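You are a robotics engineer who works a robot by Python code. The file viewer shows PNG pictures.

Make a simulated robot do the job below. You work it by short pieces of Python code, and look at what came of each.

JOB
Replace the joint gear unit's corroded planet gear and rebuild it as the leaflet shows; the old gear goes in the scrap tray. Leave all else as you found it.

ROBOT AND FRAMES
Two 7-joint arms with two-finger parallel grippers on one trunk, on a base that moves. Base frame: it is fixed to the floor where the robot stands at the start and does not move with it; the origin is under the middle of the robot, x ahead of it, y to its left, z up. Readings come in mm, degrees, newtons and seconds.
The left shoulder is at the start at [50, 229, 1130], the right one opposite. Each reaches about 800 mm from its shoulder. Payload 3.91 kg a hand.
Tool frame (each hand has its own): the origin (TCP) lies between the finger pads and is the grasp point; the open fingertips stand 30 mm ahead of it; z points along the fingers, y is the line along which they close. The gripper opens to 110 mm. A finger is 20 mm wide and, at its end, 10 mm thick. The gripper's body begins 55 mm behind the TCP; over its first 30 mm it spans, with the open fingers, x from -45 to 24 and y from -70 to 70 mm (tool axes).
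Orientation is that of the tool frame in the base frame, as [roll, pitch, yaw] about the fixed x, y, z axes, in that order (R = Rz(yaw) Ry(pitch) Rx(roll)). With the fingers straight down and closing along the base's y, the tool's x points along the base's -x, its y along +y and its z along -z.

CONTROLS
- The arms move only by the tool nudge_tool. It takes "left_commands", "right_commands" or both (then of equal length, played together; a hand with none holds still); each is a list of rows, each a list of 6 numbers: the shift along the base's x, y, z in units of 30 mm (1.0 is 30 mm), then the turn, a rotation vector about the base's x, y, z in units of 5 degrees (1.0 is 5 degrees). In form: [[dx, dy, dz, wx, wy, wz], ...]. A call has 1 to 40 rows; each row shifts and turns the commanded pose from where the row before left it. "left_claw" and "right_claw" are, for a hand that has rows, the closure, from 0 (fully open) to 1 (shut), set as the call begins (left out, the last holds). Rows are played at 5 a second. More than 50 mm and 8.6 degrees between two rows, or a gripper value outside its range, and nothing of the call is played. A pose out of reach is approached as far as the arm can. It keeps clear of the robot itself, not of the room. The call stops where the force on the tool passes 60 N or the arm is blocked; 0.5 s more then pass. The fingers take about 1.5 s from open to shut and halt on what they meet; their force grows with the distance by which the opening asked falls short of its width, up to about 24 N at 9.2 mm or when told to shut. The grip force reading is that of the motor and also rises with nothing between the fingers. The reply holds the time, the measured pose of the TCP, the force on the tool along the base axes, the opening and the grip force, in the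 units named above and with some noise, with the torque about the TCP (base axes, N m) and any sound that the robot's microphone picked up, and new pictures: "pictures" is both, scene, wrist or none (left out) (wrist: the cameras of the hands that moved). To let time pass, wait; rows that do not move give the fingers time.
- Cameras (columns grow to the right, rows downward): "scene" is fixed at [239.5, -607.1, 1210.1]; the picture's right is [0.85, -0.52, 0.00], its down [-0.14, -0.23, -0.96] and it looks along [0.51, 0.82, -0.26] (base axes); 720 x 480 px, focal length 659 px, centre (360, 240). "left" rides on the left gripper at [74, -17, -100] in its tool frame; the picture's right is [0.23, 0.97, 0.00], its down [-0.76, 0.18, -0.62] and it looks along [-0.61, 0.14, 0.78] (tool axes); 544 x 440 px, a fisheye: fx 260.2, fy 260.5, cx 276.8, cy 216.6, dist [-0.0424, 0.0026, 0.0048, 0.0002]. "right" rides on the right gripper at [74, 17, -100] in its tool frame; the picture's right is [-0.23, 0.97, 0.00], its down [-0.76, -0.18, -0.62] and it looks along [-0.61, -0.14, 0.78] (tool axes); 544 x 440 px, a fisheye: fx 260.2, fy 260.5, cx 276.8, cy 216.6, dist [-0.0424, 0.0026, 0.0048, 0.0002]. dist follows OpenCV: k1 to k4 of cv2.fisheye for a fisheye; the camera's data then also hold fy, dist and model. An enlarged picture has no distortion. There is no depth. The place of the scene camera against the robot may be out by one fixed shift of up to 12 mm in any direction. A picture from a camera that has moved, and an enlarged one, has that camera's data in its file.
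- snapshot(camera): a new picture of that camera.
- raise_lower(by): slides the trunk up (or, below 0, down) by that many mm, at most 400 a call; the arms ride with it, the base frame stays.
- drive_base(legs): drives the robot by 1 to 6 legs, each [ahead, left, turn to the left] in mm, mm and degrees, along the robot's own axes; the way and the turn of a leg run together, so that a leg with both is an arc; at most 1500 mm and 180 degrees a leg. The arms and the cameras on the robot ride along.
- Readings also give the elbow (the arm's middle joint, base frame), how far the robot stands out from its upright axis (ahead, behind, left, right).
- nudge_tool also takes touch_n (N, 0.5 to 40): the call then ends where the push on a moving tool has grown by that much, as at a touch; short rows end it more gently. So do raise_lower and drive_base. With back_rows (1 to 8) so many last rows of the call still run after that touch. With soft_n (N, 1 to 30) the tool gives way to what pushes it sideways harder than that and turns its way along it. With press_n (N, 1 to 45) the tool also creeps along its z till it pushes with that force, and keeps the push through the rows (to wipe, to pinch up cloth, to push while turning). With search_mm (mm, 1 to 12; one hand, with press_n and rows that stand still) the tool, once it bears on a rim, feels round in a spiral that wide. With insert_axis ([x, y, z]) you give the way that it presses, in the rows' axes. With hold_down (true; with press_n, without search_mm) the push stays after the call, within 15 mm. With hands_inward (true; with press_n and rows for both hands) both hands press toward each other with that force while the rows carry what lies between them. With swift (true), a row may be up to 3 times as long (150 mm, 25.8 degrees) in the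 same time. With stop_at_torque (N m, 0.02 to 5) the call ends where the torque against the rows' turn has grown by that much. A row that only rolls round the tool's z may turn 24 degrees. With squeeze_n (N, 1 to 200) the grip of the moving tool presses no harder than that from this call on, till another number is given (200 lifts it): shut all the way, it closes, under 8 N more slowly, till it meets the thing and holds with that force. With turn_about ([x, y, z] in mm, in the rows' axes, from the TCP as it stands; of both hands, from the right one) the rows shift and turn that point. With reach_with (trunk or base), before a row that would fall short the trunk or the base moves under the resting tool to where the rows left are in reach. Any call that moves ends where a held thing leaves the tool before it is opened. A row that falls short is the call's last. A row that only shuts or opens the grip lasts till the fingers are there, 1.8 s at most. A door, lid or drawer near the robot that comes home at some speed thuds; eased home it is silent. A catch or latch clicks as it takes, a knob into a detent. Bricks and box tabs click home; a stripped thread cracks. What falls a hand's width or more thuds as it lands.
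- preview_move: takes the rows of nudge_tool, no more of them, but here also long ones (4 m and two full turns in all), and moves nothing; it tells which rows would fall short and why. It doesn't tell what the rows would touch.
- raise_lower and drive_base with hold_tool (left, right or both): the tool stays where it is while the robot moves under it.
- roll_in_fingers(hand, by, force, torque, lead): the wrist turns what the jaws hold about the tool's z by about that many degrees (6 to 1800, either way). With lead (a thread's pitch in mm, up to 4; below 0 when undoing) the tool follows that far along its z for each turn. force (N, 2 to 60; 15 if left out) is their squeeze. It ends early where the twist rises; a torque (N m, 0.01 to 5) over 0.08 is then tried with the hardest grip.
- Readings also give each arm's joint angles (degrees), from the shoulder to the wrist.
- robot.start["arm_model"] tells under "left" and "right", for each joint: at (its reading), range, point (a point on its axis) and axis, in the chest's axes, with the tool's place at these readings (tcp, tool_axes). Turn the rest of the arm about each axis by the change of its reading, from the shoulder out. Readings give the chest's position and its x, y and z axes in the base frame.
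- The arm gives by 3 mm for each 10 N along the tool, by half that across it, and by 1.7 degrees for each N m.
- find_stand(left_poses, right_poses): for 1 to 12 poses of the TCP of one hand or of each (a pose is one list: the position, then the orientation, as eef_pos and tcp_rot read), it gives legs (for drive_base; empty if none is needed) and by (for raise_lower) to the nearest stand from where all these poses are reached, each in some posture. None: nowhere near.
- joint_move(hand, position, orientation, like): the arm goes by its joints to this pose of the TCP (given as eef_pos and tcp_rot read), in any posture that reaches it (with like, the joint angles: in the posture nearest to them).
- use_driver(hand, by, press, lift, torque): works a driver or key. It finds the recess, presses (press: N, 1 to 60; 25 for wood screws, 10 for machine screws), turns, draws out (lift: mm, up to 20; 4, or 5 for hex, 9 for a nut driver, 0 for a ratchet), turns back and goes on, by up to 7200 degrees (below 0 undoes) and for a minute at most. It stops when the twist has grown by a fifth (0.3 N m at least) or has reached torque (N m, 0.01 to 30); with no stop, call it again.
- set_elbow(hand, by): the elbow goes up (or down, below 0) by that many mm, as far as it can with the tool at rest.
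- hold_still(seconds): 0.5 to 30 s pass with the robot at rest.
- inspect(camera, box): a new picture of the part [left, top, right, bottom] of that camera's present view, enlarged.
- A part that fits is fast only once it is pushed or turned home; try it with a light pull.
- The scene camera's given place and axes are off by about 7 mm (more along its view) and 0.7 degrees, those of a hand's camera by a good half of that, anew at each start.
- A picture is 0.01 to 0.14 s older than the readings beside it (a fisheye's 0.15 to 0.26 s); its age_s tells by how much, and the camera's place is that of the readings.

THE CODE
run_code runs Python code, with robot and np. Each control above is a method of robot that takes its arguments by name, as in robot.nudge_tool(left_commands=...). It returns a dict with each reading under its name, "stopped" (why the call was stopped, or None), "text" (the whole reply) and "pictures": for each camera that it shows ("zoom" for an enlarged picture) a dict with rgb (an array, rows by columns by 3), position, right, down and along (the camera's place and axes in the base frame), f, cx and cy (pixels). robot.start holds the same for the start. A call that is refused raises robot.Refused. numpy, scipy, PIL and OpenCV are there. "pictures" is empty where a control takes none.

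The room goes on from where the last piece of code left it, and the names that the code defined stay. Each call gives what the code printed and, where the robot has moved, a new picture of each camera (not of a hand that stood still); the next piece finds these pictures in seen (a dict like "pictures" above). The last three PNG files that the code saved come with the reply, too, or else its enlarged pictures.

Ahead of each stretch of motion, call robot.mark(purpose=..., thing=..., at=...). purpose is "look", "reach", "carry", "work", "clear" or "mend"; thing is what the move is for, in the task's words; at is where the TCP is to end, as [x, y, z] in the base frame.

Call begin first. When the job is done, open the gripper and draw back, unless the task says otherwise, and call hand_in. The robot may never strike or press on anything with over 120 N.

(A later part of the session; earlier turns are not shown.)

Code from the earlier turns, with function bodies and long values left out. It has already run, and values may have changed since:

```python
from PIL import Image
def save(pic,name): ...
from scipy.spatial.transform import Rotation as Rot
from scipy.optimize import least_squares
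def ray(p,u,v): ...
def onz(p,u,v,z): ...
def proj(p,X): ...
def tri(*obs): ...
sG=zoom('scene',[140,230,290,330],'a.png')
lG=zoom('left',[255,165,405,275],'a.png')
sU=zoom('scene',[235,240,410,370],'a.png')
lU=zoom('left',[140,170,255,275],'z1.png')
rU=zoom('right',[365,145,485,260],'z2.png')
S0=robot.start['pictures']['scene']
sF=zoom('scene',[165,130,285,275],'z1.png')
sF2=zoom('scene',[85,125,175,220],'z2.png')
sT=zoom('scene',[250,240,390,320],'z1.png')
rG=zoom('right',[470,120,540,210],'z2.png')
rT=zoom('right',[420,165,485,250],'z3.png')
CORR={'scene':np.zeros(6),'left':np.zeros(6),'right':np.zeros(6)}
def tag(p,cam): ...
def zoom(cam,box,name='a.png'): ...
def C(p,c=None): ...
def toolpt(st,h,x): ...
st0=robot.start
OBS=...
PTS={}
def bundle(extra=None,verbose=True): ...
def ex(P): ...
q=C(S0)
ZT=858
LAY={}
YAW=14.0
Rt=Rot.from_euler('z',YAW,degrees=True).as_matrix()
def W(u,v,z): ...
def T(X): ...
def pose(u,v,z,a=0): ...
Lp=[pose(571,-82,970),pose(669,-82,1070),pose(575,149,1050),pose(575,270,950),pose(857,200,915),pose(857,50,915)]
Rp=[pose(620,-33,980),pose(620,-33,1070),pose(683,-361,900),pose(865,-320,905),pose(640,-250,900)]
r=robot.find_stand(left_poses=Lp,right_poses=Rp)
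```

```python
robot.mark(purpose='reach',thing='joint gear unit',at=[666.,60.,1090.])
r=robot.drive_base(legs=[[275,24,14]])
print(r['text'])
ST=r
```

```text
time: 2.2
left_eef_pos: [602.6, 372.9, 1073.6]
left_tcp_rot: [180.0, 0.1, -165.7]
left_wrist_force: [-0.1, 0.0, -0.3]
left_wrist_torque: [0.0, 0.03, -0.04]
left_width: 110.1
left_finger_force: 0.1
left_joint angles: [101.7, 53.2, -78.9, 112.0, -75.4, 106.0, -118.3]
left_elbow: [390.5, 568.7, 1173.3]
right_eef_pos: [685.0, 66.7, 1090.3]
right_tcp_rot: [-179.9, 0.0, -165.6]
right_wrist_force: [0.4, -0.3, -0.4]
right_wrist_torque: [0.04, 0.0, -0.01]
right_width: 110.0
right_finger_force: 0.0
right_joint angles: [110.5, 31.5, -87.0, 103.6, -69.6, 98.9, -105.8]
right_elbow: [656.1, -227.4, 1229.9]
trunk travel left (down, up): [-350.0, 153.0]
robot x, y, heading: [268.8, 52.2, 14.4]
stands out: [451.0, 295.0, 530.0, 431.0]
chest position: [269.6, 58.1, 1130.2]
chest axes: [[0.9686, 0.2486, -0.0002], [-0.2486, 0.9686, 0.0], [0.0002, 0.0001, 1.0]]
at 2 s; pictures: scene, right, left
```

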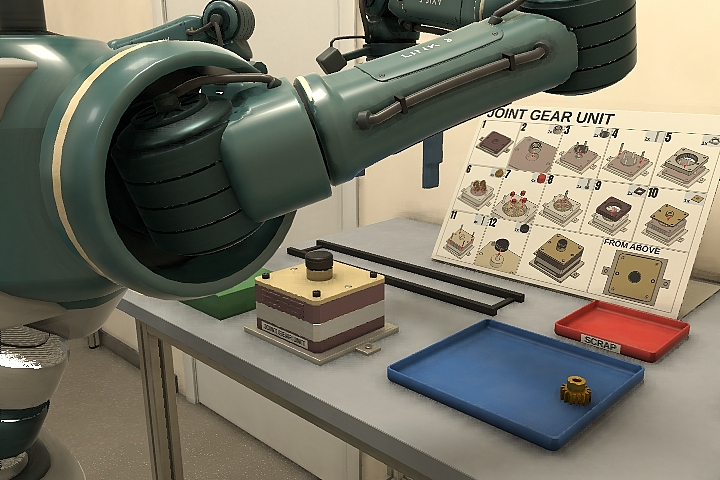

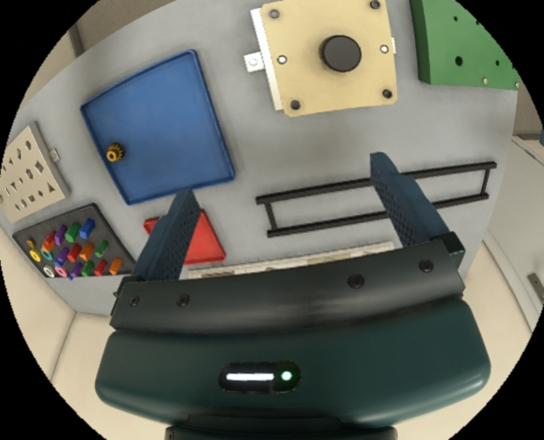

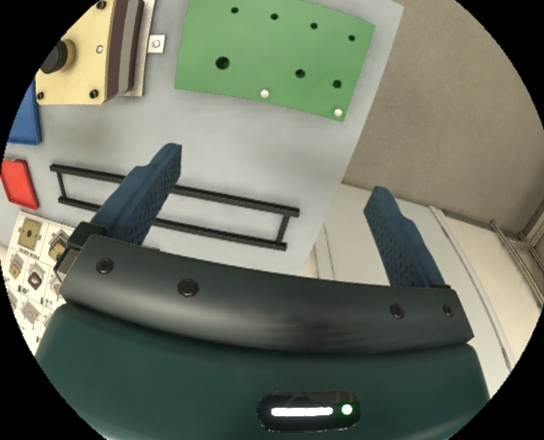

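```python
r1=zoom('right',[255,0,405,120],'z1.png')
l1=zoom('left',[205,0,365,130],'z2.png')
l2=zoom('left',[50,10,170,110],'z3.png')
r1g=zoom('right',[445,15,510,90],None)
```

```text
at 2 s; pictures: z1.png, z2.png, z3.png
```

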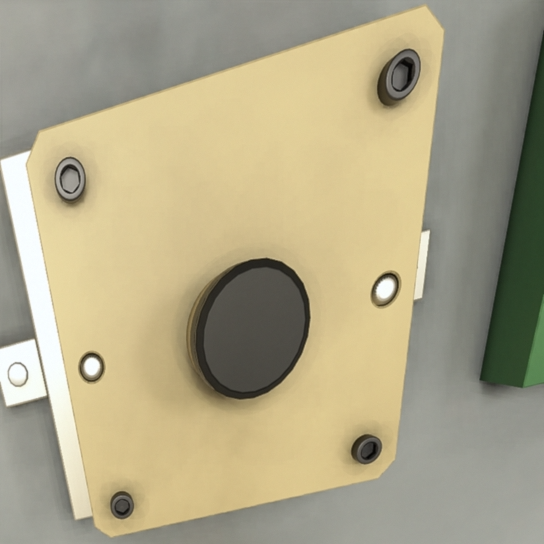

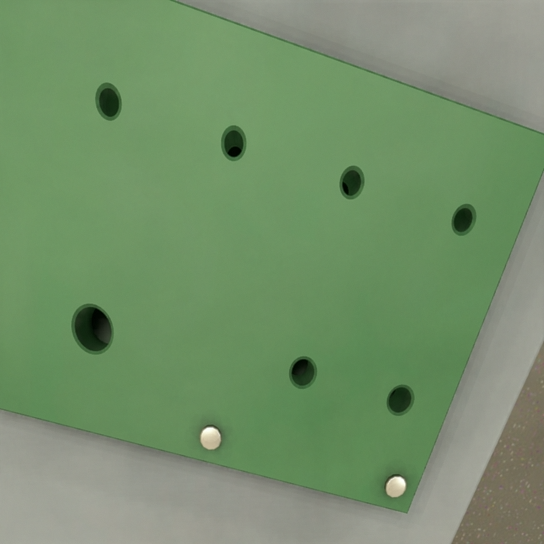

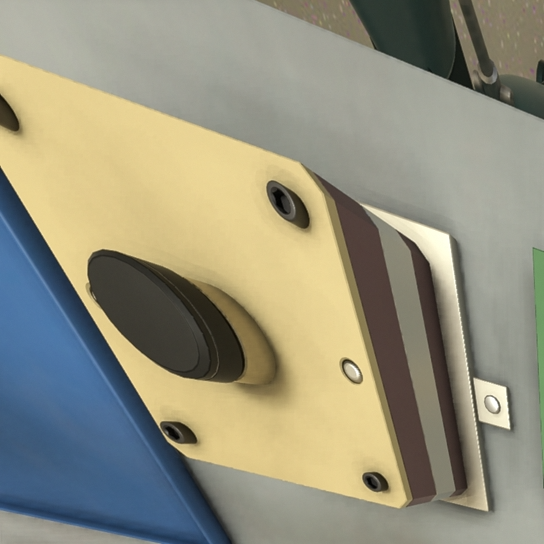

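```python
def add(p,s,**kw):
    for n,uv in kw.items(): OBS.append((p,n,uv[0],uv[1],s))
add(r1,.3,sNL=(402,74),sNR=(70,178),sFR=(122,505),sFL=(368,450),dL=(386,289),dR=(91.5,367),bR=(17,374),knob=(254,327))
add(l1,.3,h1=(108.5,101.5),h2=(234,143),h3=(352,182),h4=(464,219),hb=(92.5,329),hd1=(303,372),hd2=(400,400),m2=(396,486),m1=(210.5,437))
add(l2,.35,sNL=(281,200),sFR=(172,432),sFL=(372,482),dL=(352,370),bL=(492,404))
add(sT,.3,sNR=(342,298),sFR=(634,202),dR=(503,273),knob=(356,108))
add(lU,.3,bL=(471,267)); add(rT,.3,sFL=(317,459)); add(sG,.4,h4=(148,176),m2=(353,108)); add(lG,.4,m1=(257,386))
def ex(P):
    z=np.array([P[n][2] for n in ('h1','h2','h3','h4','hb','hd1','hd2','g1','g2','g3')])
    z2=np.array([P[n][2] for n in ('sNL','sNR','sFL','sFR')])
    return np.concatenate([(z-z.mean())/.3,(z2-z2.mean())/.2,[(P['dL'][2]-P['dR'][2])/.2,(P['bL'][2]-P['bR'][2])/.3],(P['g1']-P['g1b'])[:2]/.3,(P['g2']-P['g2b'])[:2]/.3])
bundle(ex)
for k,v in PTS.items(): print(k,T(v))
```

```text
res scene g2b [ 0.03 -0.73]
  res right g2b [-1.83 -0.02]
  res right g3 [-0.35  1.35]
  res right pNL [ 0.61 -0.59]
  res scene knob [-0.86 -0.04]
bL [588.54 202.92 866.12] [0.78 1.76 0.84]
bR [631.08  33.6  866.21] [0.91 2.02 0.84]
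dL [597.13 168.86 935.04] [0.73 1.79 0.74]
dR [622.63  67.86 935.01] [0.84 1.95 0.75]
g1 [510.97 228.37 894.62] [0.71 1.66 0.72]
g1b [510.95 228.46 859.23] [0.73 1.67 0.79]
g2 [464.58 413.53 894.72] [0.63 1.51 0.75]
g2b [464.45 413.7  859.59] [0.64 1.52 0.92]
g3 [626.33 257.03 894.97] [1.01 1.75 0.77]
h1 [522.46 282.54 894.91] [0.67 1.6  0.73]
h2 [512.74 321.65 894.97] [0.64 1.55 0.73]
h3 [502.92 360.6  894.91] [0.62 1.5  0.74]
h4 [493.2  399.54 894.91] [0.61 1.47 0.75]
hb [580.82 297.18 894.99] [0.7  1.64 0.76]
hd1 [556.51 373.88 895.05] [0.66 1.54 0.77]
hd2 [546.91 412.85 894.91] [0.65 1.51 0.77]
knob [608.92 118.01 966.23] [0.81 1.89 0.78]
m1 [592.86 351.86 898.04] [0.74 1.6  1.08]
m2 [573.67 429.74 897.94] [0.67 1.52 0.99]
pNL [525.07 174.67 865.55] [0.86 1.79 0.89]
sFL [645.73 177.78 940.76] [0.76 1.83 0.75]
sFR [669.13  82.53 940.74] [0.87 1.98 0.77]
sNL [550.29 153.82 940.82] [0.72 1.75 0.71]
sNR [574.2   58.78 940.72] [0.8  1.92 0.72]
scene [-5.99  4.75  3.11  0.12 -0.45  0.42] [0.89 1.25 3.26 0.11 0.09 0.12]
left [ 0.01  2.7   6.39  0.48 -0.32  0.07] [1.36 0.9  1.05 0.1  0.11 0.09]
right [-1.26 -0.9  -5.89 -0.31  0.12 -0.65] [1.88 1.   1.01 0.11 0.08 0.09]
bR [ 620.47 -120.07  866.21]
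dL [620.25  19.39 935.04]
g1 [551.04  97.97 894.62]
g1b [551.05  98.06 859.23]
g2 [550.82 288.85 894.72]
g2b [550.74 289.05 859.59]
g3 [669.9   97.87 894.97]
h1 [575.29 147.76 894.91]
h2 [575.33 188.05 894.97]
h3 [575.22 228.22 894.91]
hb [635.46 147.84 894.99]
hd1 [630.43 228.15 895.05]
hd2 [630.55 268.27 894.91]
pNL [551.73  42.45 865.55]
sNL [571.16  16.12 940.82]
bL [620.14  54.51 866.12]
dR [620.55 -84.78 935.01]
h4 [575.21 268.36 894.91]
knob [619.38 -32.8  966.23]
m1 [660.37 197.98 898.04]
m2 [660.6  278.19 897.94]
sFL [669.56  16.28 940.76]
sFR [669.22 -81.8  940.74]
sNR [571.37 -81.88 940.72]
at 2 s; pictures: none, as the robot has not moved
```

```python
from PIL import ImageDraw
def overlay(p,lines,name,col=(255,0,0),pts=(),scale=1):
    im=Image.fromarray(np.asarray(p['rgb']).astype(np.uint8))
    if scale!=1: im=im.resize((int(im.width*scale),int(im.height*scale)),Image.BICUBIC)
    d=ImageDraw.Draw(im);q=C(p)
    for L in lines:
        uv=(proj(q,L))*scale; d.line([tuple(x) for x in uv],fill=col,width=1)
    for X in pts:
        u,v=proj(q,X)[0]*scale; d.line([(u-5,v),(u+5,v)],fill=(0,255,255));d.line([(u,v-5),(u,v+5)],fill=(0,255,255))
    if name: im.save(name)
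    return im
def fingers(st,h,w=None):
    w=(st[h+'_width'] if w is None else w)/2;L=[]
    for s in (1,-1):
        L.append([toolpt(st,h,x) for x in ([10,s*w,-30],[10,s*w,30],[-10,s*w,30],[-10,s*w,-30])])
        L.append([toolpt(st,h,x) for x in ([10,s*w,30],[10,s*(w+10),30],[10,s*(w+10),10])])
    return L
def side(ims,name):
    Wd=sum(i.width for i in ims);H=max(i.height for i in ims);o=Image.new('RGB',(Wd,H));x=0
    for i in ims: o.paste(i,(x,0));x+=i.width
    o.save(name)
FR=[zoom('right',[140,180,220,260],None),zoom('right',[355,140,435,220],None)]
FL=[zoom('left',[115,135,195,215],None),zoom('left',[350,180,430,260],None)]
def bright(p,g=0.55):
    q=dict(p);q['rgb']=(255*(np.asarray(p['rgb'])/255.)**g).astype(np.uint8);return q
side([overlay(bright(p),fingers(ST,'right'),None) for p in FR],'z1.png')
side([overlay(bright(p),fingers(ST,'left'),None) for p in FL],'z2.png')
```

```text
at 2 s; pictures: z1.png, z2.png
```

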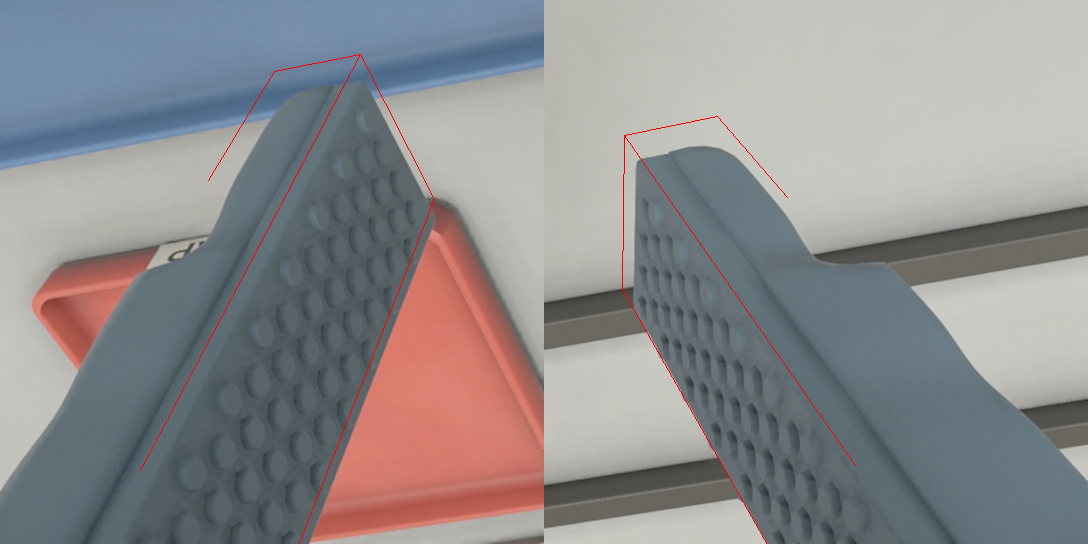

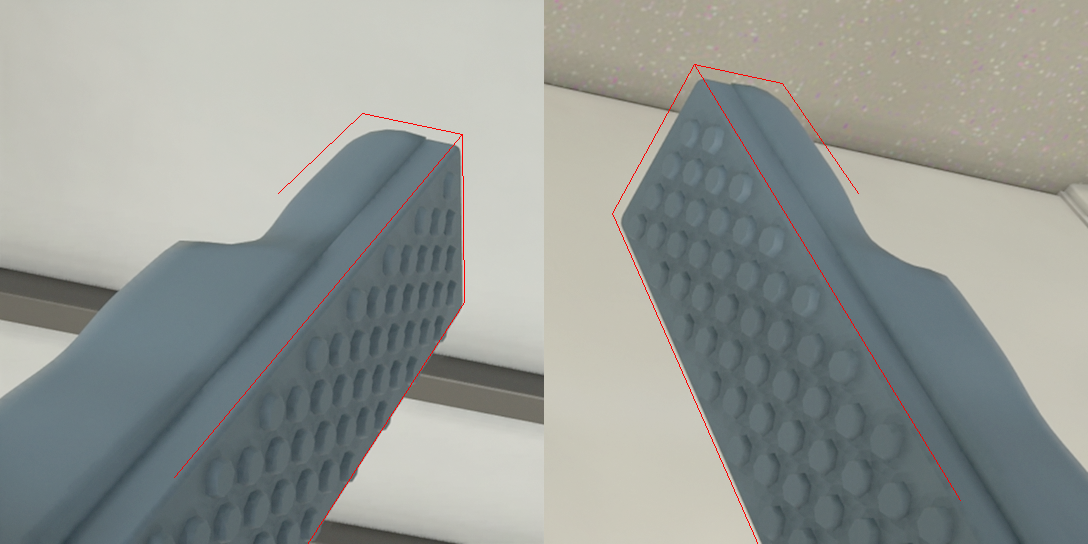

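```python
for p,h,s,a,b in [(FR[0],'right',-1,(361,78),(436,216)),(FR[1],'right',1,(94,157),(90,305)),(FL[0],'left',-1,(460,144),(462,307)),(FL[1],'left',1,(158,76),(76,221))]:
    OBS.append((p,toolpt(ST,h,[10,s*55,30]),*a,.45));OBS.append((p,toolpt(ST,h,[-10,s*55,30]),*b,.45))
bundle(ex)
for k,v in PTS.items(): print(k,T(v))
def circ(c,r,z,n=48): 
    a=np.linspace(0,2*np.pi,n+1);return np.stack([c[0]+r*np.cos(a),c[1]+r*np.sin(a),np.full(n+1,z)],1)
UC=np.mean([PTS[n] for n in ('sNL','sNR','sFL','sFR')],0);ZC=(PTS['dL'][2]+PTS['dR'][2])/2
print(UC,T(UC),ZC)
def sq(c,h,z,ch=5,yaw=None):
    R=Rot.from_euler('z',YAW if yaw is None else yaw,degrees=True).as_matrix()
    P=[(h,h-ch),(h-ch,h),(-h+ch,h),(-h,h-ch),(-h,-h+ch),(-h+ch,-h),(h-ch,-h),(h,-h+ch),(h,h-ch)]
    return np.array([np.array([c[0],c[1],0])+R@np.array([a,b,z]) for a,b in P])
overlay(sT,[circ(UC,16,ZC),circ(UC,16,ZC+13),circ(UC,17,ZC+18),circ(UC,17,ZC+30),sq(UC,60,ZC),sq(UC,60,ZC-5),sq(UC,60,ZC-27)]+[circ(PTS[n],5,ZC+dz) for n in ('sNL','sNR','sFR') for dz in (0,6)],'z1.png',scale=1.5)
overlay(r1,[circ(UC,17,ZC+30),sq(UC,60,ZC)]+[circ(PTS[n],5,ZC+dz) for n in ('sNL','sNR','sFR','sFL') for dz in (6,)],'z2.png',scale=1.5)
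```

```text
res scene g2b [ 0.16 -0.73]
  res right g2b [-1.84 -0.21]
  res right pNL [ 0.75 -0.64]
  res right knob [-0.29  0.36]
  res scene knob [-0.97 -0.04]
  res right [ 661.65  117.43 1060.2 ] [-0.4  -0.74]
bL [587.9  202.46 864.54] [0.47 0.37 0.57]
bR [630.23  33.46 864.59] [0.46 0.39 0.56]
dL [596.5  168.38 933.58] [0.34 0.27 0.45]
dR [621.84  67.48 933.55] [0.39 0.37 0.47]
g1 [510.24 228.   893.48] [0.41 0.4  0.52]
g1b [510.19 228.1  858.15] [0.42 0.41 0.61]
g2 [464.13 413.18 893.61] [0.4  0.6  0.55]
g2b [463.95 413.35 858.6 ] [0.4  0.63 0.78]
g3 [625.49 256.5  893.76] [0.8  0.47 0.57]
h1 [521.88 282.21 893.7 ] [0.36 0.31 0.5 ]
h2 [512.21 321.33 893.78] [0.35 0.31 0.52]
h3 [502.43 360.3  893.73] [0.34 0.32 0.52]
h4 [492.74 399.32 893.74] [0.36 0.39 0.55]
hb [580.26 296.78 893.7 ] [0.38 0.31 0.53]
hd1 [556.04 373.53 893.79] [0.36 0.34 0.54]
hd2 [546.48 412.57 893.67] [0.37 0.4  0.56]
knob [608.18 117.38 964.9 ] [0.4  0.45 0.55]
m1 [592.42 351.48 896.6 ] [0.45 0.34 0.91]
m2 [573.32 429.54 896.35] [0.38 0.46 0.77]
pNL [524.24 174.28 864.41] [0.58 0.58 0.75]
sFL [645.07 177.27 939.3 ] [0.35 0.29 0.46]
sFR [668.33  82.04 939.22] [0.39 0.35 0.48]
sNL [549.7  153.34 939.4 ] [0.34 0.27 0.42]
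sNR [573.56  58.54 939.33] [0.38 0.37 0.45]
scene [-6.39  3.67  3.02 -0.07 -0.43  0.65] [0.88 1.16 1.38 0.09 0.06 0.09]
left [-0.32  1.8   7.13  0.55 -0.31  0.16] [0.36 0.34 0.41 0.08 0.08 0.06]
right [-2.22 -3.1  -4.54 -0.33  0.2  -0.51] [0.29 0.38 0.48 0.1  0.06 0.05]
bR [ 619.6  -120.    864.59]
dL [619.51  19.07 933.58]
g1 [550.24  97.79 893.48]
g1b [550.21  97.9  858.15]
g2 [550.3  288.63 893.61]
g2b [550.17 288.83 858.6 ]
g3 [668.96  97.56 893.76]
h1 [574.66 147.58 893.7 ]
h2 [574.73 187.87 893.78]
h3 [574.68 228.05 893.73]
hb [634.82 147.59 893.7 ]
hd1 [629.89 227.92 893.79]
hd2 [630.05 268.11 893.67]
pNL [550.83  42.28 864.41]
sNL [570.47  15.8  939.4 ]
bL [619.42  54.22 864.54]
dR [619.7  -84.96 933.55]
h4 [574.7  268.25 893.74]
knob [618.51 -33.24 964.9 ]
m1 [659.86 197.72 896.6 ]
m2 [660.2  278.08 896.35]
sFL [668.79  15.95 939.3 ]
sFR [668.32 -82.08 939.22]
sNR [570.69 -81.95 939.33]
[609.16 117.8  939.31] [619.57 -33.07 939.31] 933.5624454603608
at 2 s; pictures: z1.png, z2.png
```

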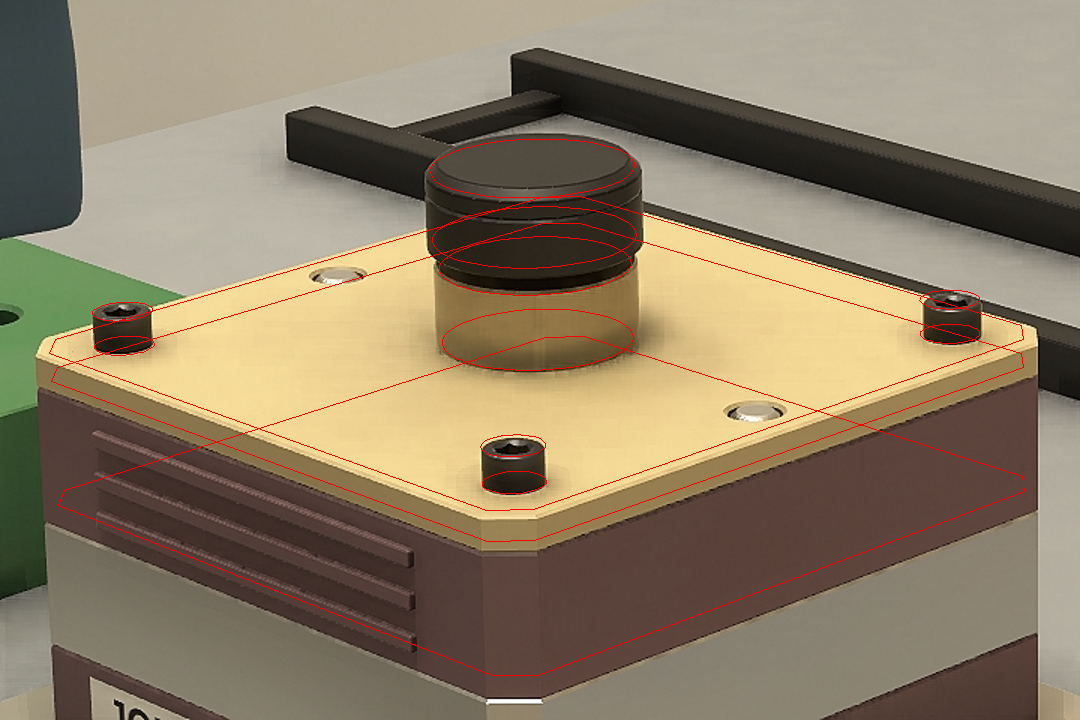

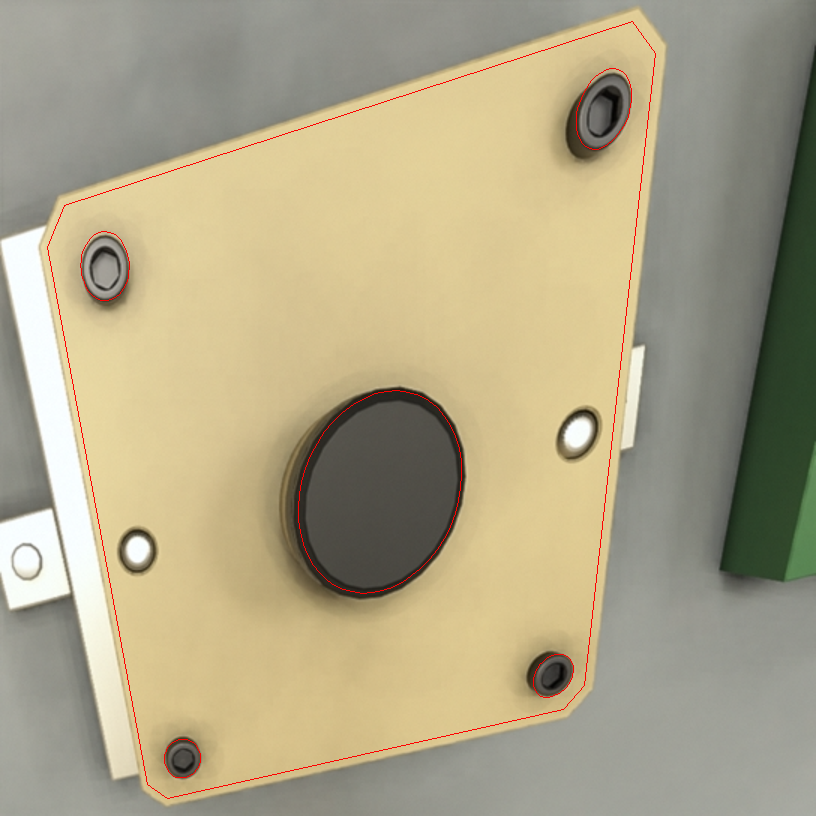

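```python
def RT(a=0): return Rot.from_euler('xyz',[180,0,180+YAW+a],degrees=True)
def cur(h): return np.array(ST[h+'_eef_pos'],float),Rot.from_euler('xyz',ST[h+'_tcp_rot'],degrees=True)
def plan(h,wps,v=38.,w=7.,blend=35.,n=None,start=None):
    """wps: list of (base xyz, Rot or None); gives rows on a blended, eased path"""
    p0,R0=start or cur(h)
    K=[np.concatenate([p0,np.zeros(3)])];last=np.zeros(3)
    for p,R in wps:
        if R is not None: last=np.degrees((R*R0.inv()).as_rotvec())
        K.append(np.concatenate([p,last]))
    K=np.array(K);D=[K[0]]
    for i in range(1,len(K)-1):
        a,b=K[i-1]-K[i],K[i+1]-K[i];la,lb=np.linalg.norm(a[:3])+1e-6,np.linalg.norm(b[:3])+1e-6
        r=min(blend,la*.5,lb*.5);A=K[i]+a*r/la;B=K[i]+b*r/lb
        for t in np.linspace(0,1,12): D.append((1-t)**2*A+2*t*(1-t)*K[i]+t*t*B)
    D.append(K[-1]);D=np.array(D)
    ds=np.maximum(np.linalg.norm(np.diff(D[:,:3],axis=0),axis=1)/v,np.linalg.norm(np.diff(D[:,3:],axis=0),axis=1)/w)+1e-9
    s=np.concatenate([[0],np.cumsum(ds)])
    if n is None: n=int(np.ceil(s[-1]))+(2 if s[-1]>1 else 1 if s[-1]>.3 else 0)
    n=max(n,1)
    vel=np.minimum(1,np.minimum((np.arange(n)+.7)/2,(n-np.arange(n)-.3)/2));ss=np.concatenate([[0],np.cumsum(vel)])/vel.sum()*s[-1]
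    Q=np.stack([np.interp(ss,s,D[:,k]) for k in range(6)],1);rows=[]
    for i in range(n):
        dR=Rot.from_rotvec(np.radians(Q[i+1,3:]))*Rot.from_rotvec(np.radians(Q[i,3:])).inv()
        rows.append([float(x) for x in np.concatenate([(Q[i+1,:3]-Q[i,:3])/30,np.degrees(dR.as_rotvec())/5])])
    return rows
LOG=[]
def show(r,h):
    p=T(r[h+'_eef_pos']);R=Rot.from_euler('xyz',r[h+'_tcp_rot'],degrees=True)
    e=Rt.T@R.as_matrix()[:,2];xa=Rt.T@R.as_matrix()[:,0]
    print(f"{h[0].upper()} t={r['time']} uvz={p} yaw={np.degrees(np.arctan2(-xa[1],-xa[0])):.1f} lean={np.degrees(e[:2])} F={T(r[h+'_wrist_force'])} M={T(r[h+'_wrist_torque'])} w={r[h+'_width']} g={r[h+'_finger_force']} stop={r['stopped']}")
KNOWN=('time','left_','right_','trunk travel','robot x','stands out','chest ')
def fin(r,hs):
    global ST
    ST=r;LOG.append({k:v for k,v in r.items() if k!='pictures'})
    for h in hs: show(r,h)
    for l in r['text'].split('\n'):
        if not l.startswith(KNOWN) or 'mean' in l: print('   >',l)
    return r
Z6=[0.]*6
def play(h,rows,width=None,claw=None,**kw):
    a={h+'_commands':rows}
    if width is not None: claw=1-width/110.
    if claw is not None: a[h+'_claw']=float(claw)
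    return fin(robot.nudge_tool(**a,**kw),[h])
def go(h,wps,width=None,claw=None,v=38.,w=7.,blend=35.,n=None,still=0,**kw):
    return play(h,plan(h,wps,v,w,blend,n)+[Z6]*still,width,claw,**kw)
def go2(L,R,lw=None,rw=None,v=38.,ldelay=0,rdelay=0,**kw):
    a=[Z6]*ldelay+plan('left',L,v);b=[Z6]*rdelay+plan('right',R,v);n=max(len(a),len(b))
    a+=[Z6]*(n-len(a));b+=[Z6]*(n-len(b));k={}
    if lw is not None:k['left_claw']=1-lw/110.
    if rw is not None:k['right_claw']=1-rw/110.
    return fin(robot.nudge_tool(left_commands=a,right_commands=b,**k,**kw),['left','right'])
def mark(p,t,at): robot.mark(purpose=p,thing=t,at=[float(x) for x in at])
U0,V0=T(UC)[:2]
mark('reach','knob',W(U0,V0,981.5))
rows=plan('right',[(W(U0,V0,1040),RT()),(W(U0,V0,1008),RT())])
print(robot.preview_move(right_commands=rows)['text'])
play('right',rows,width=56)
print(ST['right_joint angles'],ST['right_elbow'],ST['chest position'])
```

```text
every row is in reach
R t=3.8 uvz=[ 621.23  -33.17 1009.2 ] yaw=-0.2 lean=[-0.1  0. ] F=[-0.41 -0.   -0.4 ] M=[-0.02 -0.03  0.  ] w=55.8 g=0.0 stop=None
   > right joints allow a turn about the tool's z of: [310.0, -80.0]
[104.8, 22.0, -91.8, 114.3, -75.8, 87.7, -87.6] [675.3, -175.0, 1206.2] [270.2, 57.0, 1129.9]
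at 4 s; pictures: scene, right
```

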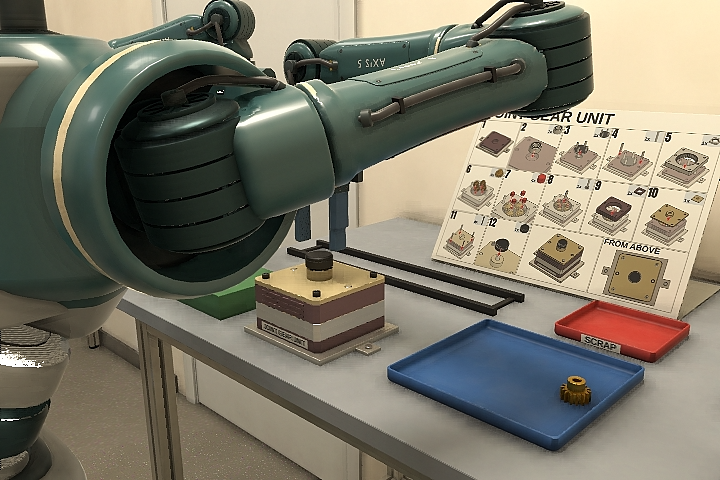

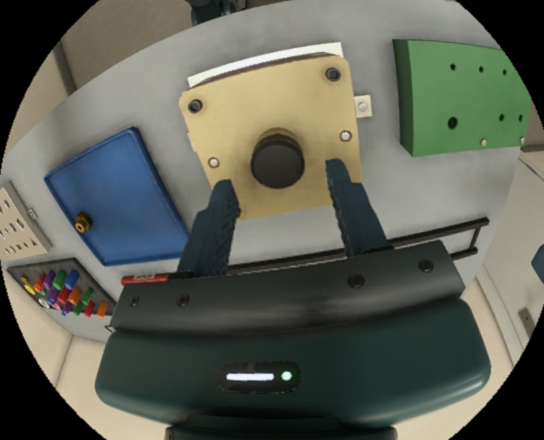

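```python
r2=zoom('right',[175,50,375,220],None)
s2=zoom('scene',[265,200,385,290],None)
M0=[circ(UC,17.7,ZC+30),sq(UC,62,ZC)]+[circ(PTS[n],5,ZC+6) for n in ('sNL','sNR','sFR','sFL')]
overlay(r2,M0+fingers(ST,'right'),'z1.png',scale=1.5,pts=[PTS['dL'],PTS['dR']])
overlay(s2,M0+fingers(ST,'right'),'z2.png',scale=1.3)
def camtcp(p):
    A=np.stack([p['right'],p['down'],p['along']],1);s=1 if p['cam']=='right' else -1
    c=np.array([74,17*s,-100.]);return np.array(p['position'])-cur(p['cam'])[1].as_matrix()@c
print(T(camtcp(r2)),T(camtcp(tag(seen['right'],'right'))))
```

```text
[ 620.81  -32.14 1009.97] [ 620.81  -32.14 1009.97]
at 4 s; pictures: z1.png, z2.png
```

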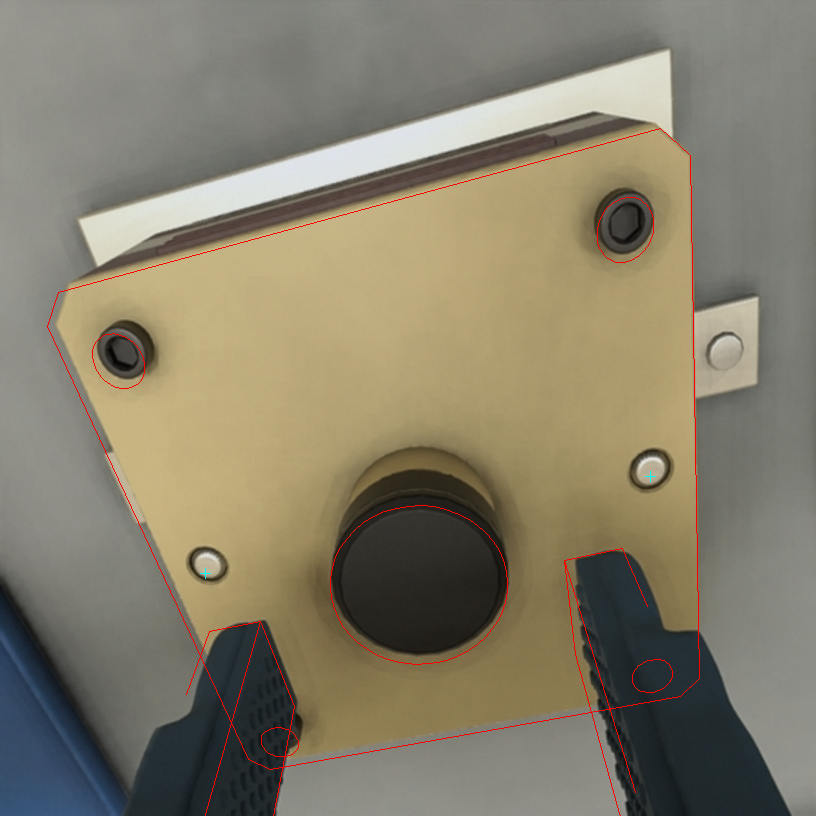

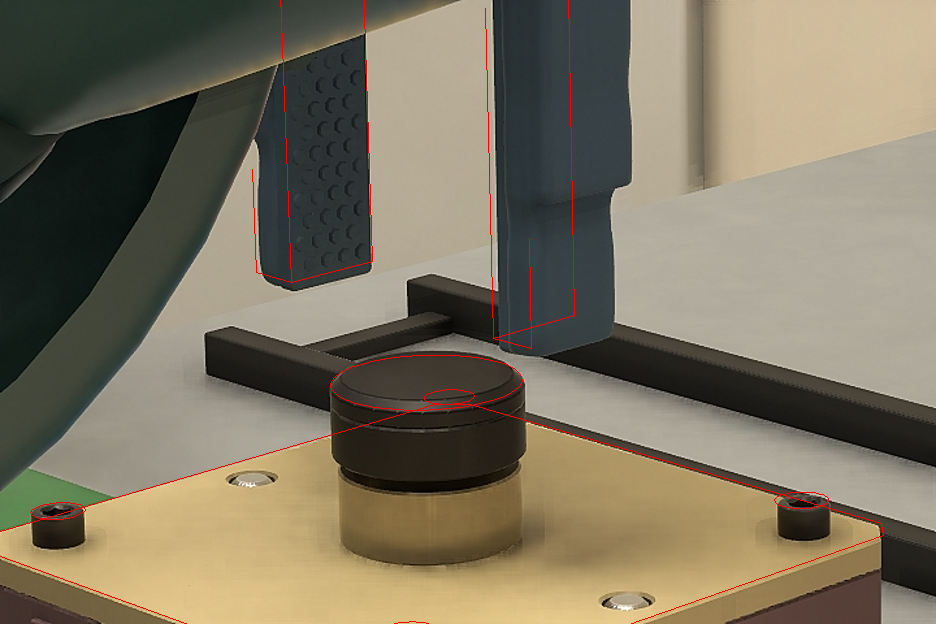

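```python
for i in range(5):
    r=robot.snapshot(camera='right');p=tag(r['pictures']['right'],'right');print(T(camtcp(p)),p['along'],p['right'],p['age_s'],[k for k in r if k not in('pictures','text','stopped')][:4])
print(r['text'])
r=robot.preview_move(right_commands=[Z6]);print(r)
```

```text
[ 620.81  -32.14 1009.97] [ 0.62  0.01 -0.78] [-0.01  1.    0.  ] 0.213 ['taken']
[ 620.81  -32.14 1009.97] [ 0.62  0.01 -0.78] [-0.01  1.    0.  ] 0.213 ['taken']
[ 620.81  -32.14 1009.97] [ 0.62  0.01 -0.78] [-0.01  1.    0.  ] 0.213 ['taken']
[ 620.81  -32.14 1009.97] [ 0.62  0.01 -0.78] [-0.01  1.    0.  ] 0.213 ['taken']
[ 620.81  -32.14 1009.97] [ 0.62  0.01 -0.78] [-0.01  1.    0.  ] 0.213 ['taken']
taken
{'stopped': None, 'text': 'every row is in reach', 'every row is in reach': '', 'pictures': {}}
at 4 s; pictures: scene
```

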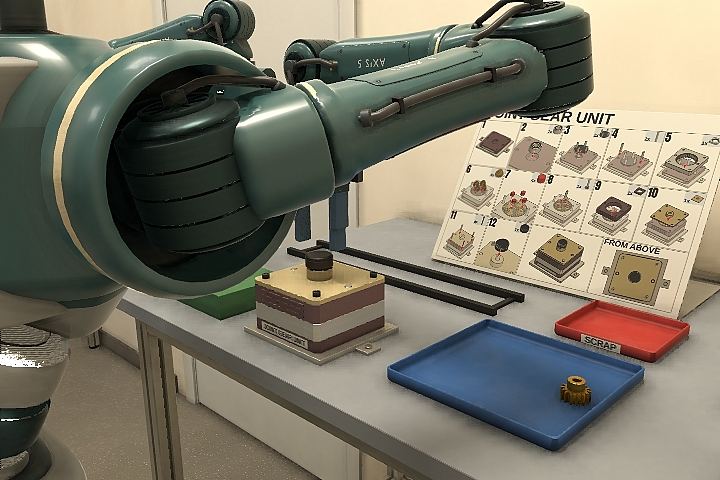

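```python
def axes(p):
    A=np.stack([p['right'],p['down'],p['along']],1).astype(float);U,_,Vt=np.linalg.svd(A);return U@Vt
def rd(st,h): return np.array(st[h+'_eef_pos'],float),Rot.from_euler('xyz',st[h+'_tcp_rot'],degrees=True).as_matrix()
st1=r=None
for p,st,h in [(rU,st0,'right'),(lU,st0,'left'),(r2,ST,'right')]:
    P,R=rd(st,h);print(h,R.T@(p['position']-P),(R.T@axes(p)).T.round(4).tolist())
def nominal(h):
    s=1 if h=='right' else -1;a=np.radians(13.15)*s;b=np.radians(38.55)
    Rz=Rot.from_euler('z',a).as_matrix()
    A=np.array([[0,1,0],[-np.cos(b),0,-np.sin(b)],[-np.sin(b),0,np.cos(b)]]).T
    return np.array([74,17.2*s,-100.]),Rz@A
print(nominal('right')[1].T.round(4).tolist())
```

```text
right [  73.8   16.8 -100.9] [[-0.2271, 0.9739, 0.0007], [-0.7623, -0.1773, -0.6224], [-0.606, -0.1419, 0.7827]]
left [ 73.8  -16.57 -99.27] [[0.2285, 0.9735, -0.0008], [-0.7604, 0.178, -0.6246], [-0.608, 0.1433, 0.7809]]
right [  74.42   18.03 -100.77] [[-0.2278, 0.9737, -0.0032], [-0.761, -0.18, -0.6233], [-0.6075, -0.1395, 0.782]]
[[-0.2275, 0.9738, 0.0], [-0.7616, -0.1779, -0.6232], [-0.6069, -0.1418, 0.7821]]
at 4 s; pictures: none, as the robot has not moved
```

```python
NOM={h:nominal(h) for h in ('left','right')}
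SMP={}
def sample(h,st,p=None):
    k=(h,st['time'])
    if k not in SMP:
        P,R=rd(st,h);SMP[k]=dict(h=h,P=P,R=R,d=np.zeros(6),s=.5,w=st[h+'_width'],fused=False)
    s=SMP[k]
    if p is not None and not s['fused']:
        R2=axes(p)@NOM[h][1].T;R=Rot.from_matrix([s['R'],R2]).mean().as_matrix()
        s.update(P=(s['P']+np.array(p['position'])-R@NOM[h][0])/2,R=R,s=.38,fused=True)
    return k
def zoom(cam,box,name=None):
    r=robot.inspect(camera=cam,box=[float(b) for b in box]); p=tag(r['pictures']['zoom'],cam)
    if cam!='scene': p['smp']=sample(cam,ST,p)
    if name: save(p,name)
    return p
stD=dict(time=2.2,left_eef_pos=[602.6,372.9,1073.6],left_tcp_rot=[180.0,0.1,-165.7],right_eef_pos=[685.0,66.7,1090.3],right_tcp_rot=[-179.9,0.0,-165.6],left_width=110.1,right_width=110.0)
allp={id(o[0]):o[0] for o in OBS};allp[id(r2)]=r2;allp[id(r1g)]=r1g
for p in allp.values():
    if p['cam']=='scene': continue
    st=st0 if p['position'][0]<400 else (ST if p is r2 else stD)
    p['smp']=sample(p['cam'],st,p)
def spose(k,d=None):
    s=SMP[k];d=s['d'] if d is None else d
    return s['P']+d[:3],Rot.from_rotvec(np.radians(d[3:])).as_matrix()@s['R']
def C(p,c=None,d=None):
    c=CORR[p['cam']] if c is None else c
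    if p['cam']=='scene': o,A=np.array(p['position']),axes(p)
    else:
        P,R=spose(p['smp'],d);o=P+R@NOM[p['cam']][0];A=R@NOM[p['cam']][1]
    q=dict(p);q['position']=o+A@c[:3];q['right'],q['down'],q['along']=(A@Rot.from_rotvec(np.radians(c[3:6])).as_matrix()).T
    return q
FP=np.array([10.,30.,0.])
def fcorner(k,sx,sy,d=None,fp=None):
    fp=FP if fp is None else fp;P,R=spose(k,d);return P+R@np.array([sx*fp[0],sy*(SMP[k]['w']/2+fp[2]),fp[1]])
OBS=[o for o in OBS if isinstance(o[1],str)]
kR0,kL0,kRD,kLD,kR2=('right',0.0),('left',0.0),('right',2.2),('left',2.2),r2['smp']
OBS+=[(sF,(kR0,-1,1),303,329,.4),(sF,(kR0,1,1),230,339,.4),(sF2,(kL0,-1,1),333,342,.4),(sF2,(kL0,1,1),251,351,.4)]
for p,k,s,a,b in [(FR[0],kRD,-1,(361,78),(436,216)),(FR[1],kRD,1,(94,157),(90,305)),(FL[0],kLD,-1,(460,144),(462,307)),(FL[1],kLD,1,(158,76),(76,221))]:
    OBS+=[(p,(k,1,s),*a,.3),(p,(k,-1,s),*b,.3)]
add(r2,.25,sNL=(626/1.5,223/1.5),sNR=(122/1.5,353/1.5),dL=(650/1.5,470/1.5),dR=(207.5/1.5,564.5/1.5),bL=(726/1.5,351/1.5),knob=(420/1.5,578/1.5))
OBS+=[(s2,(kR2,-1,1),372/1.3,272/1.3,.3),(s2,(kR2,1,1),292/1.3,292/1.3,.3)]
from scipy.sparse import lil_matrix
def bundle(extra=None,verbose=True,names_show=None):
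    names=sorted({o[1] for o in OBS if isinstance(o[1],str)})
    ks=sorted({o[0]['smp'] for o in OBS if 'smp' in o[0]}|{o[1][0] for o in OBS if not isinstance(o[1],str)})
    nk=21+6*len(ks)
    x0=np.concatenate([CORR[c] for c in ('scene','left','right')]+[FP]+[SMP[k]['d'] for k in ks]+[PTS[n] if n in PTS else tri(*[(C(o[0]),o[2],o[3]) for o in OBS if isinstance(o[1],str) and o[1]==n])[0] for n in names])
    groups={}
    for o in OBS: groups.setdefault(id(o[0]),[]).append(o)
    memo={}
    def res(x,show=False):
        cc=dict(scene=x[:6],left=x[6:12],right=x[12:18]);fp=x[18:21];D={k:x[21+6*i:27+6*i] for i,k in enumerate(ks)}
        P={n:x[nk+3*i:nk+3+3*i] for i,n in enumerate(names)}
        r=[cc['scene']/[8,8,10,.5,.5,.5],cc['left']/[3,3,4,.4,.4,.4],cc['right']/[3,3,4,.4,.4,.4],(fp-[10,30,0])/[.5,1.,.4]]
        r+=[D[k]/([SMP[k]['s']]*3+[.08]*3) for k in ks]
        for gi,g in groups.items():
            p=g[0][0];d=D.get(p.get('smp'));key=(gi,cc[p['cam']].tobytes(),None if d is None else d.tobytes())
            if key not in memo: memo[key]=C(p,cc[p['cam']],d)
            q=memo[key]
            X=np.array([P[o[1]] if isinstance(o[1],str) else fcorner(*o[1],D[o[1][0]],fp) for o in g])
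            e=(proj(q,X)-np.array([o[2:4] for o in g]))*(np.abs((X-q['position'])@q['along'])/q['f'])[:,None]
            sg=np.array([o[4] for o in g])
            if show:
                for o,ee in zip(g,e):
                    if np.linalg.norm(ee)>2*o[4]: print('  res',p['cam'],p.get('smp'),o[1],ee)
            r.append((e/sg[:,None]).ravel())
        if extra: r.append(np.atleast_1d(extra(P)))
        return np.concatenate(r)
    s=least_squares(res,x0,loss='soft_l1',f_scale=2.,max_nfev=15)
    x=s.x;res(x,verbose)
    CORR.update(scene=x[:6],left=x[6:12],right=x[12:18]);FP[:]=x[18:21]
    for i,k in enumerate(ks): SMP[k]['d']=x[21+6*i:27+6*i]
    sd=np.sqrt(np.diag(np.linalg.inv(s.jac.T@s.jac)))
    for i,n in enumerate(names):
        PTS[n]=x[nk+3*i:nk+3+3*i]
        if verbose and (names_show is None or n in names_show): print(n,T(PTS[n]),sd[nk+3*i:nk+3+3*i])
    if verbose:
        for i,c in enumerate(('scene','left','right')): print(c,CORR[c],sd[6*i:6*i+6])
        print('FP',FP,sd[18:21])
        for k in ks[-30:]: print(k,SMP[k]['d'],T(spose(k)[0]))
bundle(ex)
```

```text
res scene None knob [-1.29  0.18]
  res scene None (('right', 3.8), -1, 1) [ 0.22 -0.58]
bL [617.86  53.38 867.88] [0.53 0.37 1.13]
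bR [ 617.83 -120.77  868.11] [0.56 0.42 1.13]
dL [617.82  18.42 936.49] [0.42 0.31 1.05]
dR [617.91 -85.31 936.43] [0.46 0.36 1.06]
g1 [548.85  96.7  896.02] [0.47 0.43 1.09]
g1b [548.84  96.77 860.96] [0.48 0.44 1.14]
g2 [548.5  287.01 895.98] [0.54 0.75 1.12]
g2b [548.45 287.18 860.9 ] [0.54 0.77 1.23]
g3 [667.86  96.68 896.25] [0.88 0.54 1.12]
h1 [573.07 146.49 896.22] [0.45 0.39 1.09]
h2 [573.1  186.7  896.24] [0.46 0.42 1.1 ]
h3 [572.98 226.79 896.14] [0.47 0.46 1.1 ]
h4 [572.97 266.93 896.18] [0.51 0.56 1.11]
hb [633.14 146.61 896.28] [0.48 0.4  1.1 ]
hd1 [628.11 226.77 896.25] [0.49 0.48 1.11]
hd2 [628.24 266.83 896.09] [0.52 0.57 1.12]
knob [616.76 -33.18 967.26] [0.43 0.33 1.07]
m1 [658.03 196.71 899.31] [0.57 0.47 1.34]
m2 [658.25 276.94 898.96] [0.55 0.66 1.24]
pNL [549.43  41.36 867.41] [0.59 0.56 1.19]
sFL [667.09  15.37 942.26] [0.46 0.35 1.06]
sFR [666.63 -82.45 942.24] [0.49 0.39 1.06]
sNL [568.91  15.26 942.33] [0.41 0.3  1.04]
sNR [569.   -82.29 942.21] [0.44 0.36 1.05]
scene [-6.21  2.95  5.23  0.04 -0.53  0.44] [1.08 1.41 1.45 0.08 0.08 0.08]
left [-0.79  0.6   5.03  0.33 -0.34 -0.06] [0.36 0.68 0.91 0.12 0.11 0.09]
right [-1.48 -1.64 -8.7  -0.39 -0.1  -0.63] [0.35 0.7  0.94 0.12 0.1  0.08]
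FP [ 9.95 29.95  1.64] [0.1  0.94 0.23]
('left', 0.0) [ 0.13  0.12  0.32  0.03 -0.06 -0.  ] [ 442.44  118.77 1072.29]
('left', 2.2) [-0.5  -0.2   0.07 -0.04  0.07 -0.  ] [ 674.42  215.7  1072.63]
('right', 0.0) [-0.22  0.18  0.    0.01  0.02 -0.01] [ 370.79 -190.48 1090.33]
('right', 2.2) [ 0.01 -0.1  -0.17 -0.01 -0.    0.01] [ 681.15 -101.25 1090.49]
('right', 3.8) [ 0.66 -0.01 -0.19 -0.02 -0.04  0.02] [ 621.67  -32.86 1009.4 ]
at 4 s; pictures: none, as the robot has not moved
```

```python
U0,V0=618.5,-33.2
go('right',[(W(U0,V0,985),RT())],v=15)
play('right',[Z6],claw=1)
s3=zoom('scene',[265,215,385,295],'z1.png')
r3=zoom('right',[205,120,355,270],'z2.png')
```

```text
R t=5.1 uvz=[618.87 -31.87 982.5 ] yaw=0.3 lean=[-0.2  0.2] F=[ 0.17 -0.97  0.1 ] M=[-0.05  0.02  0.  ] w=55.8 g=0.0 stop=None
   > right joints allow a turn about the tool's z of: [310.0, -80.0]
R t=5.8 uvz=[618.85 -31.96 982.6 ] yaw=0.3 lean=[-0.2  0.1] F=[ 0.12  0.07 -0.1 ] M=[0.04 0.03 0.  ] w=35.1 g=24.5 stop=None
   > left_mean force: [0.05, -0.08, 0.28]
   > right_mean force: [0.04, 0.17, 0.37]
   > right joints allow a turn about the tool's z of: [310.0, -80.0]
at 6 s; pictures: scene, right, z1.png, z2.png
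```

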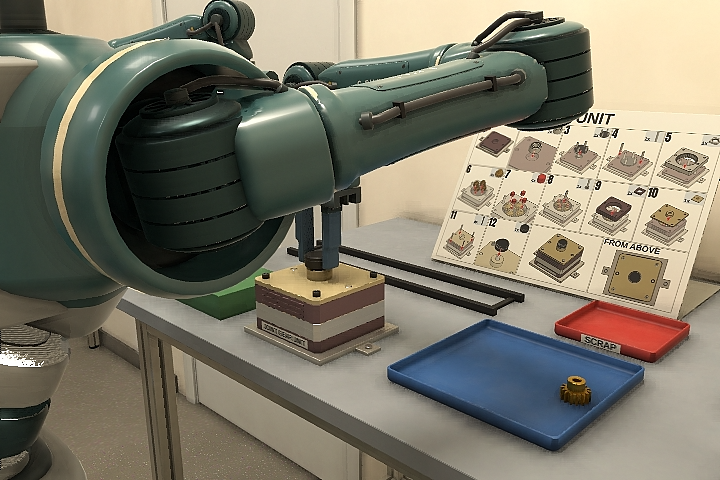

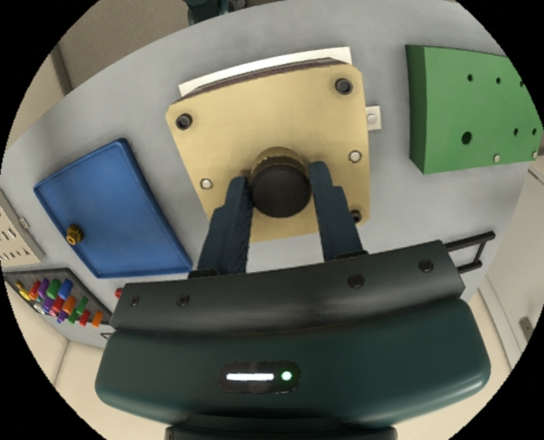

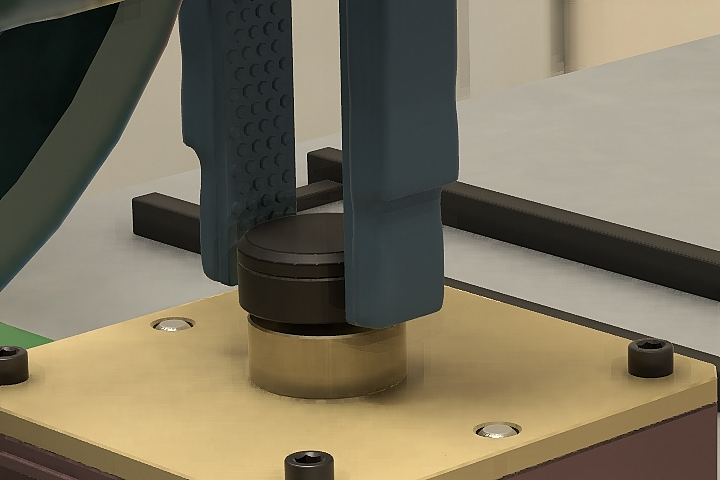

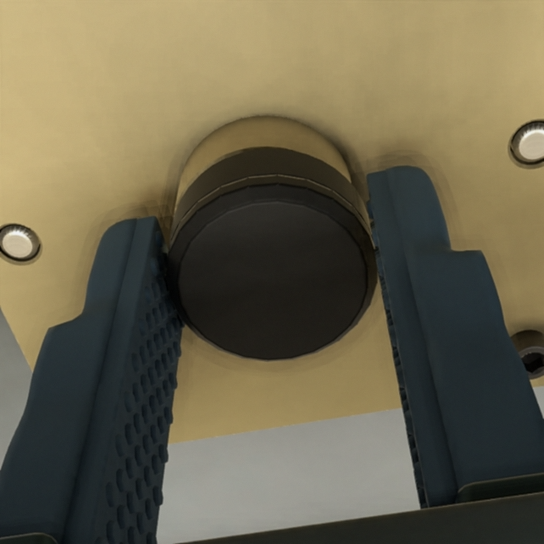

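```python
print(T(camtcp(r3)),T(ST['right_eef_pos']))
r3b=zoom('right',[165,55,375,230],None)
def MODEL():
    UC=np.mean([PTS[n] for n in ('sNL','sNR','sFL','sFR')],0);ZC=(PTS['dL'][2]+PTS['dR'][2])/2
    return [circ(UC,17.7,ZC+30),sq(UC,61.7,ZC)]+[circ(PTS[n],5,ZC+6) for n in ('sNL','sNR','sFR','sFL')]
overlay(bright(r3b,.8),MODEL()+fingers(ST,'right'),'z1.png',scale=1.5,pts=[PTS['dL'],PTS['dR']])
overlay(bright(s3,.8),MODEL()+fingers(ST,'right'),'z2.png',scale=1.5)
for l in LOG: print(l['time'],T(l['left_eef_pos']),l['left_tcp_rot'],l['chest position'])
```

```text
[617.92 -31.64 984.11] [618.85 -31.96 982.6 ]
3.8 [ 675.11  215.99 1074.  ] [180.0, 0.1, -165.7] [270.2, 57.0, 1129.9]
5.1 [ 675.13  216.09 1073.7 ] [180.0, 0.1, -165.6] [270.2, 57.0, 1129.8]
5.8 [ 675.13  216.09 1073.7 ] [180.0, 0.1, -165.6] [270.2, 57.0, 1129.8]
at 6 s; pictures: z1.png, z2.png
```

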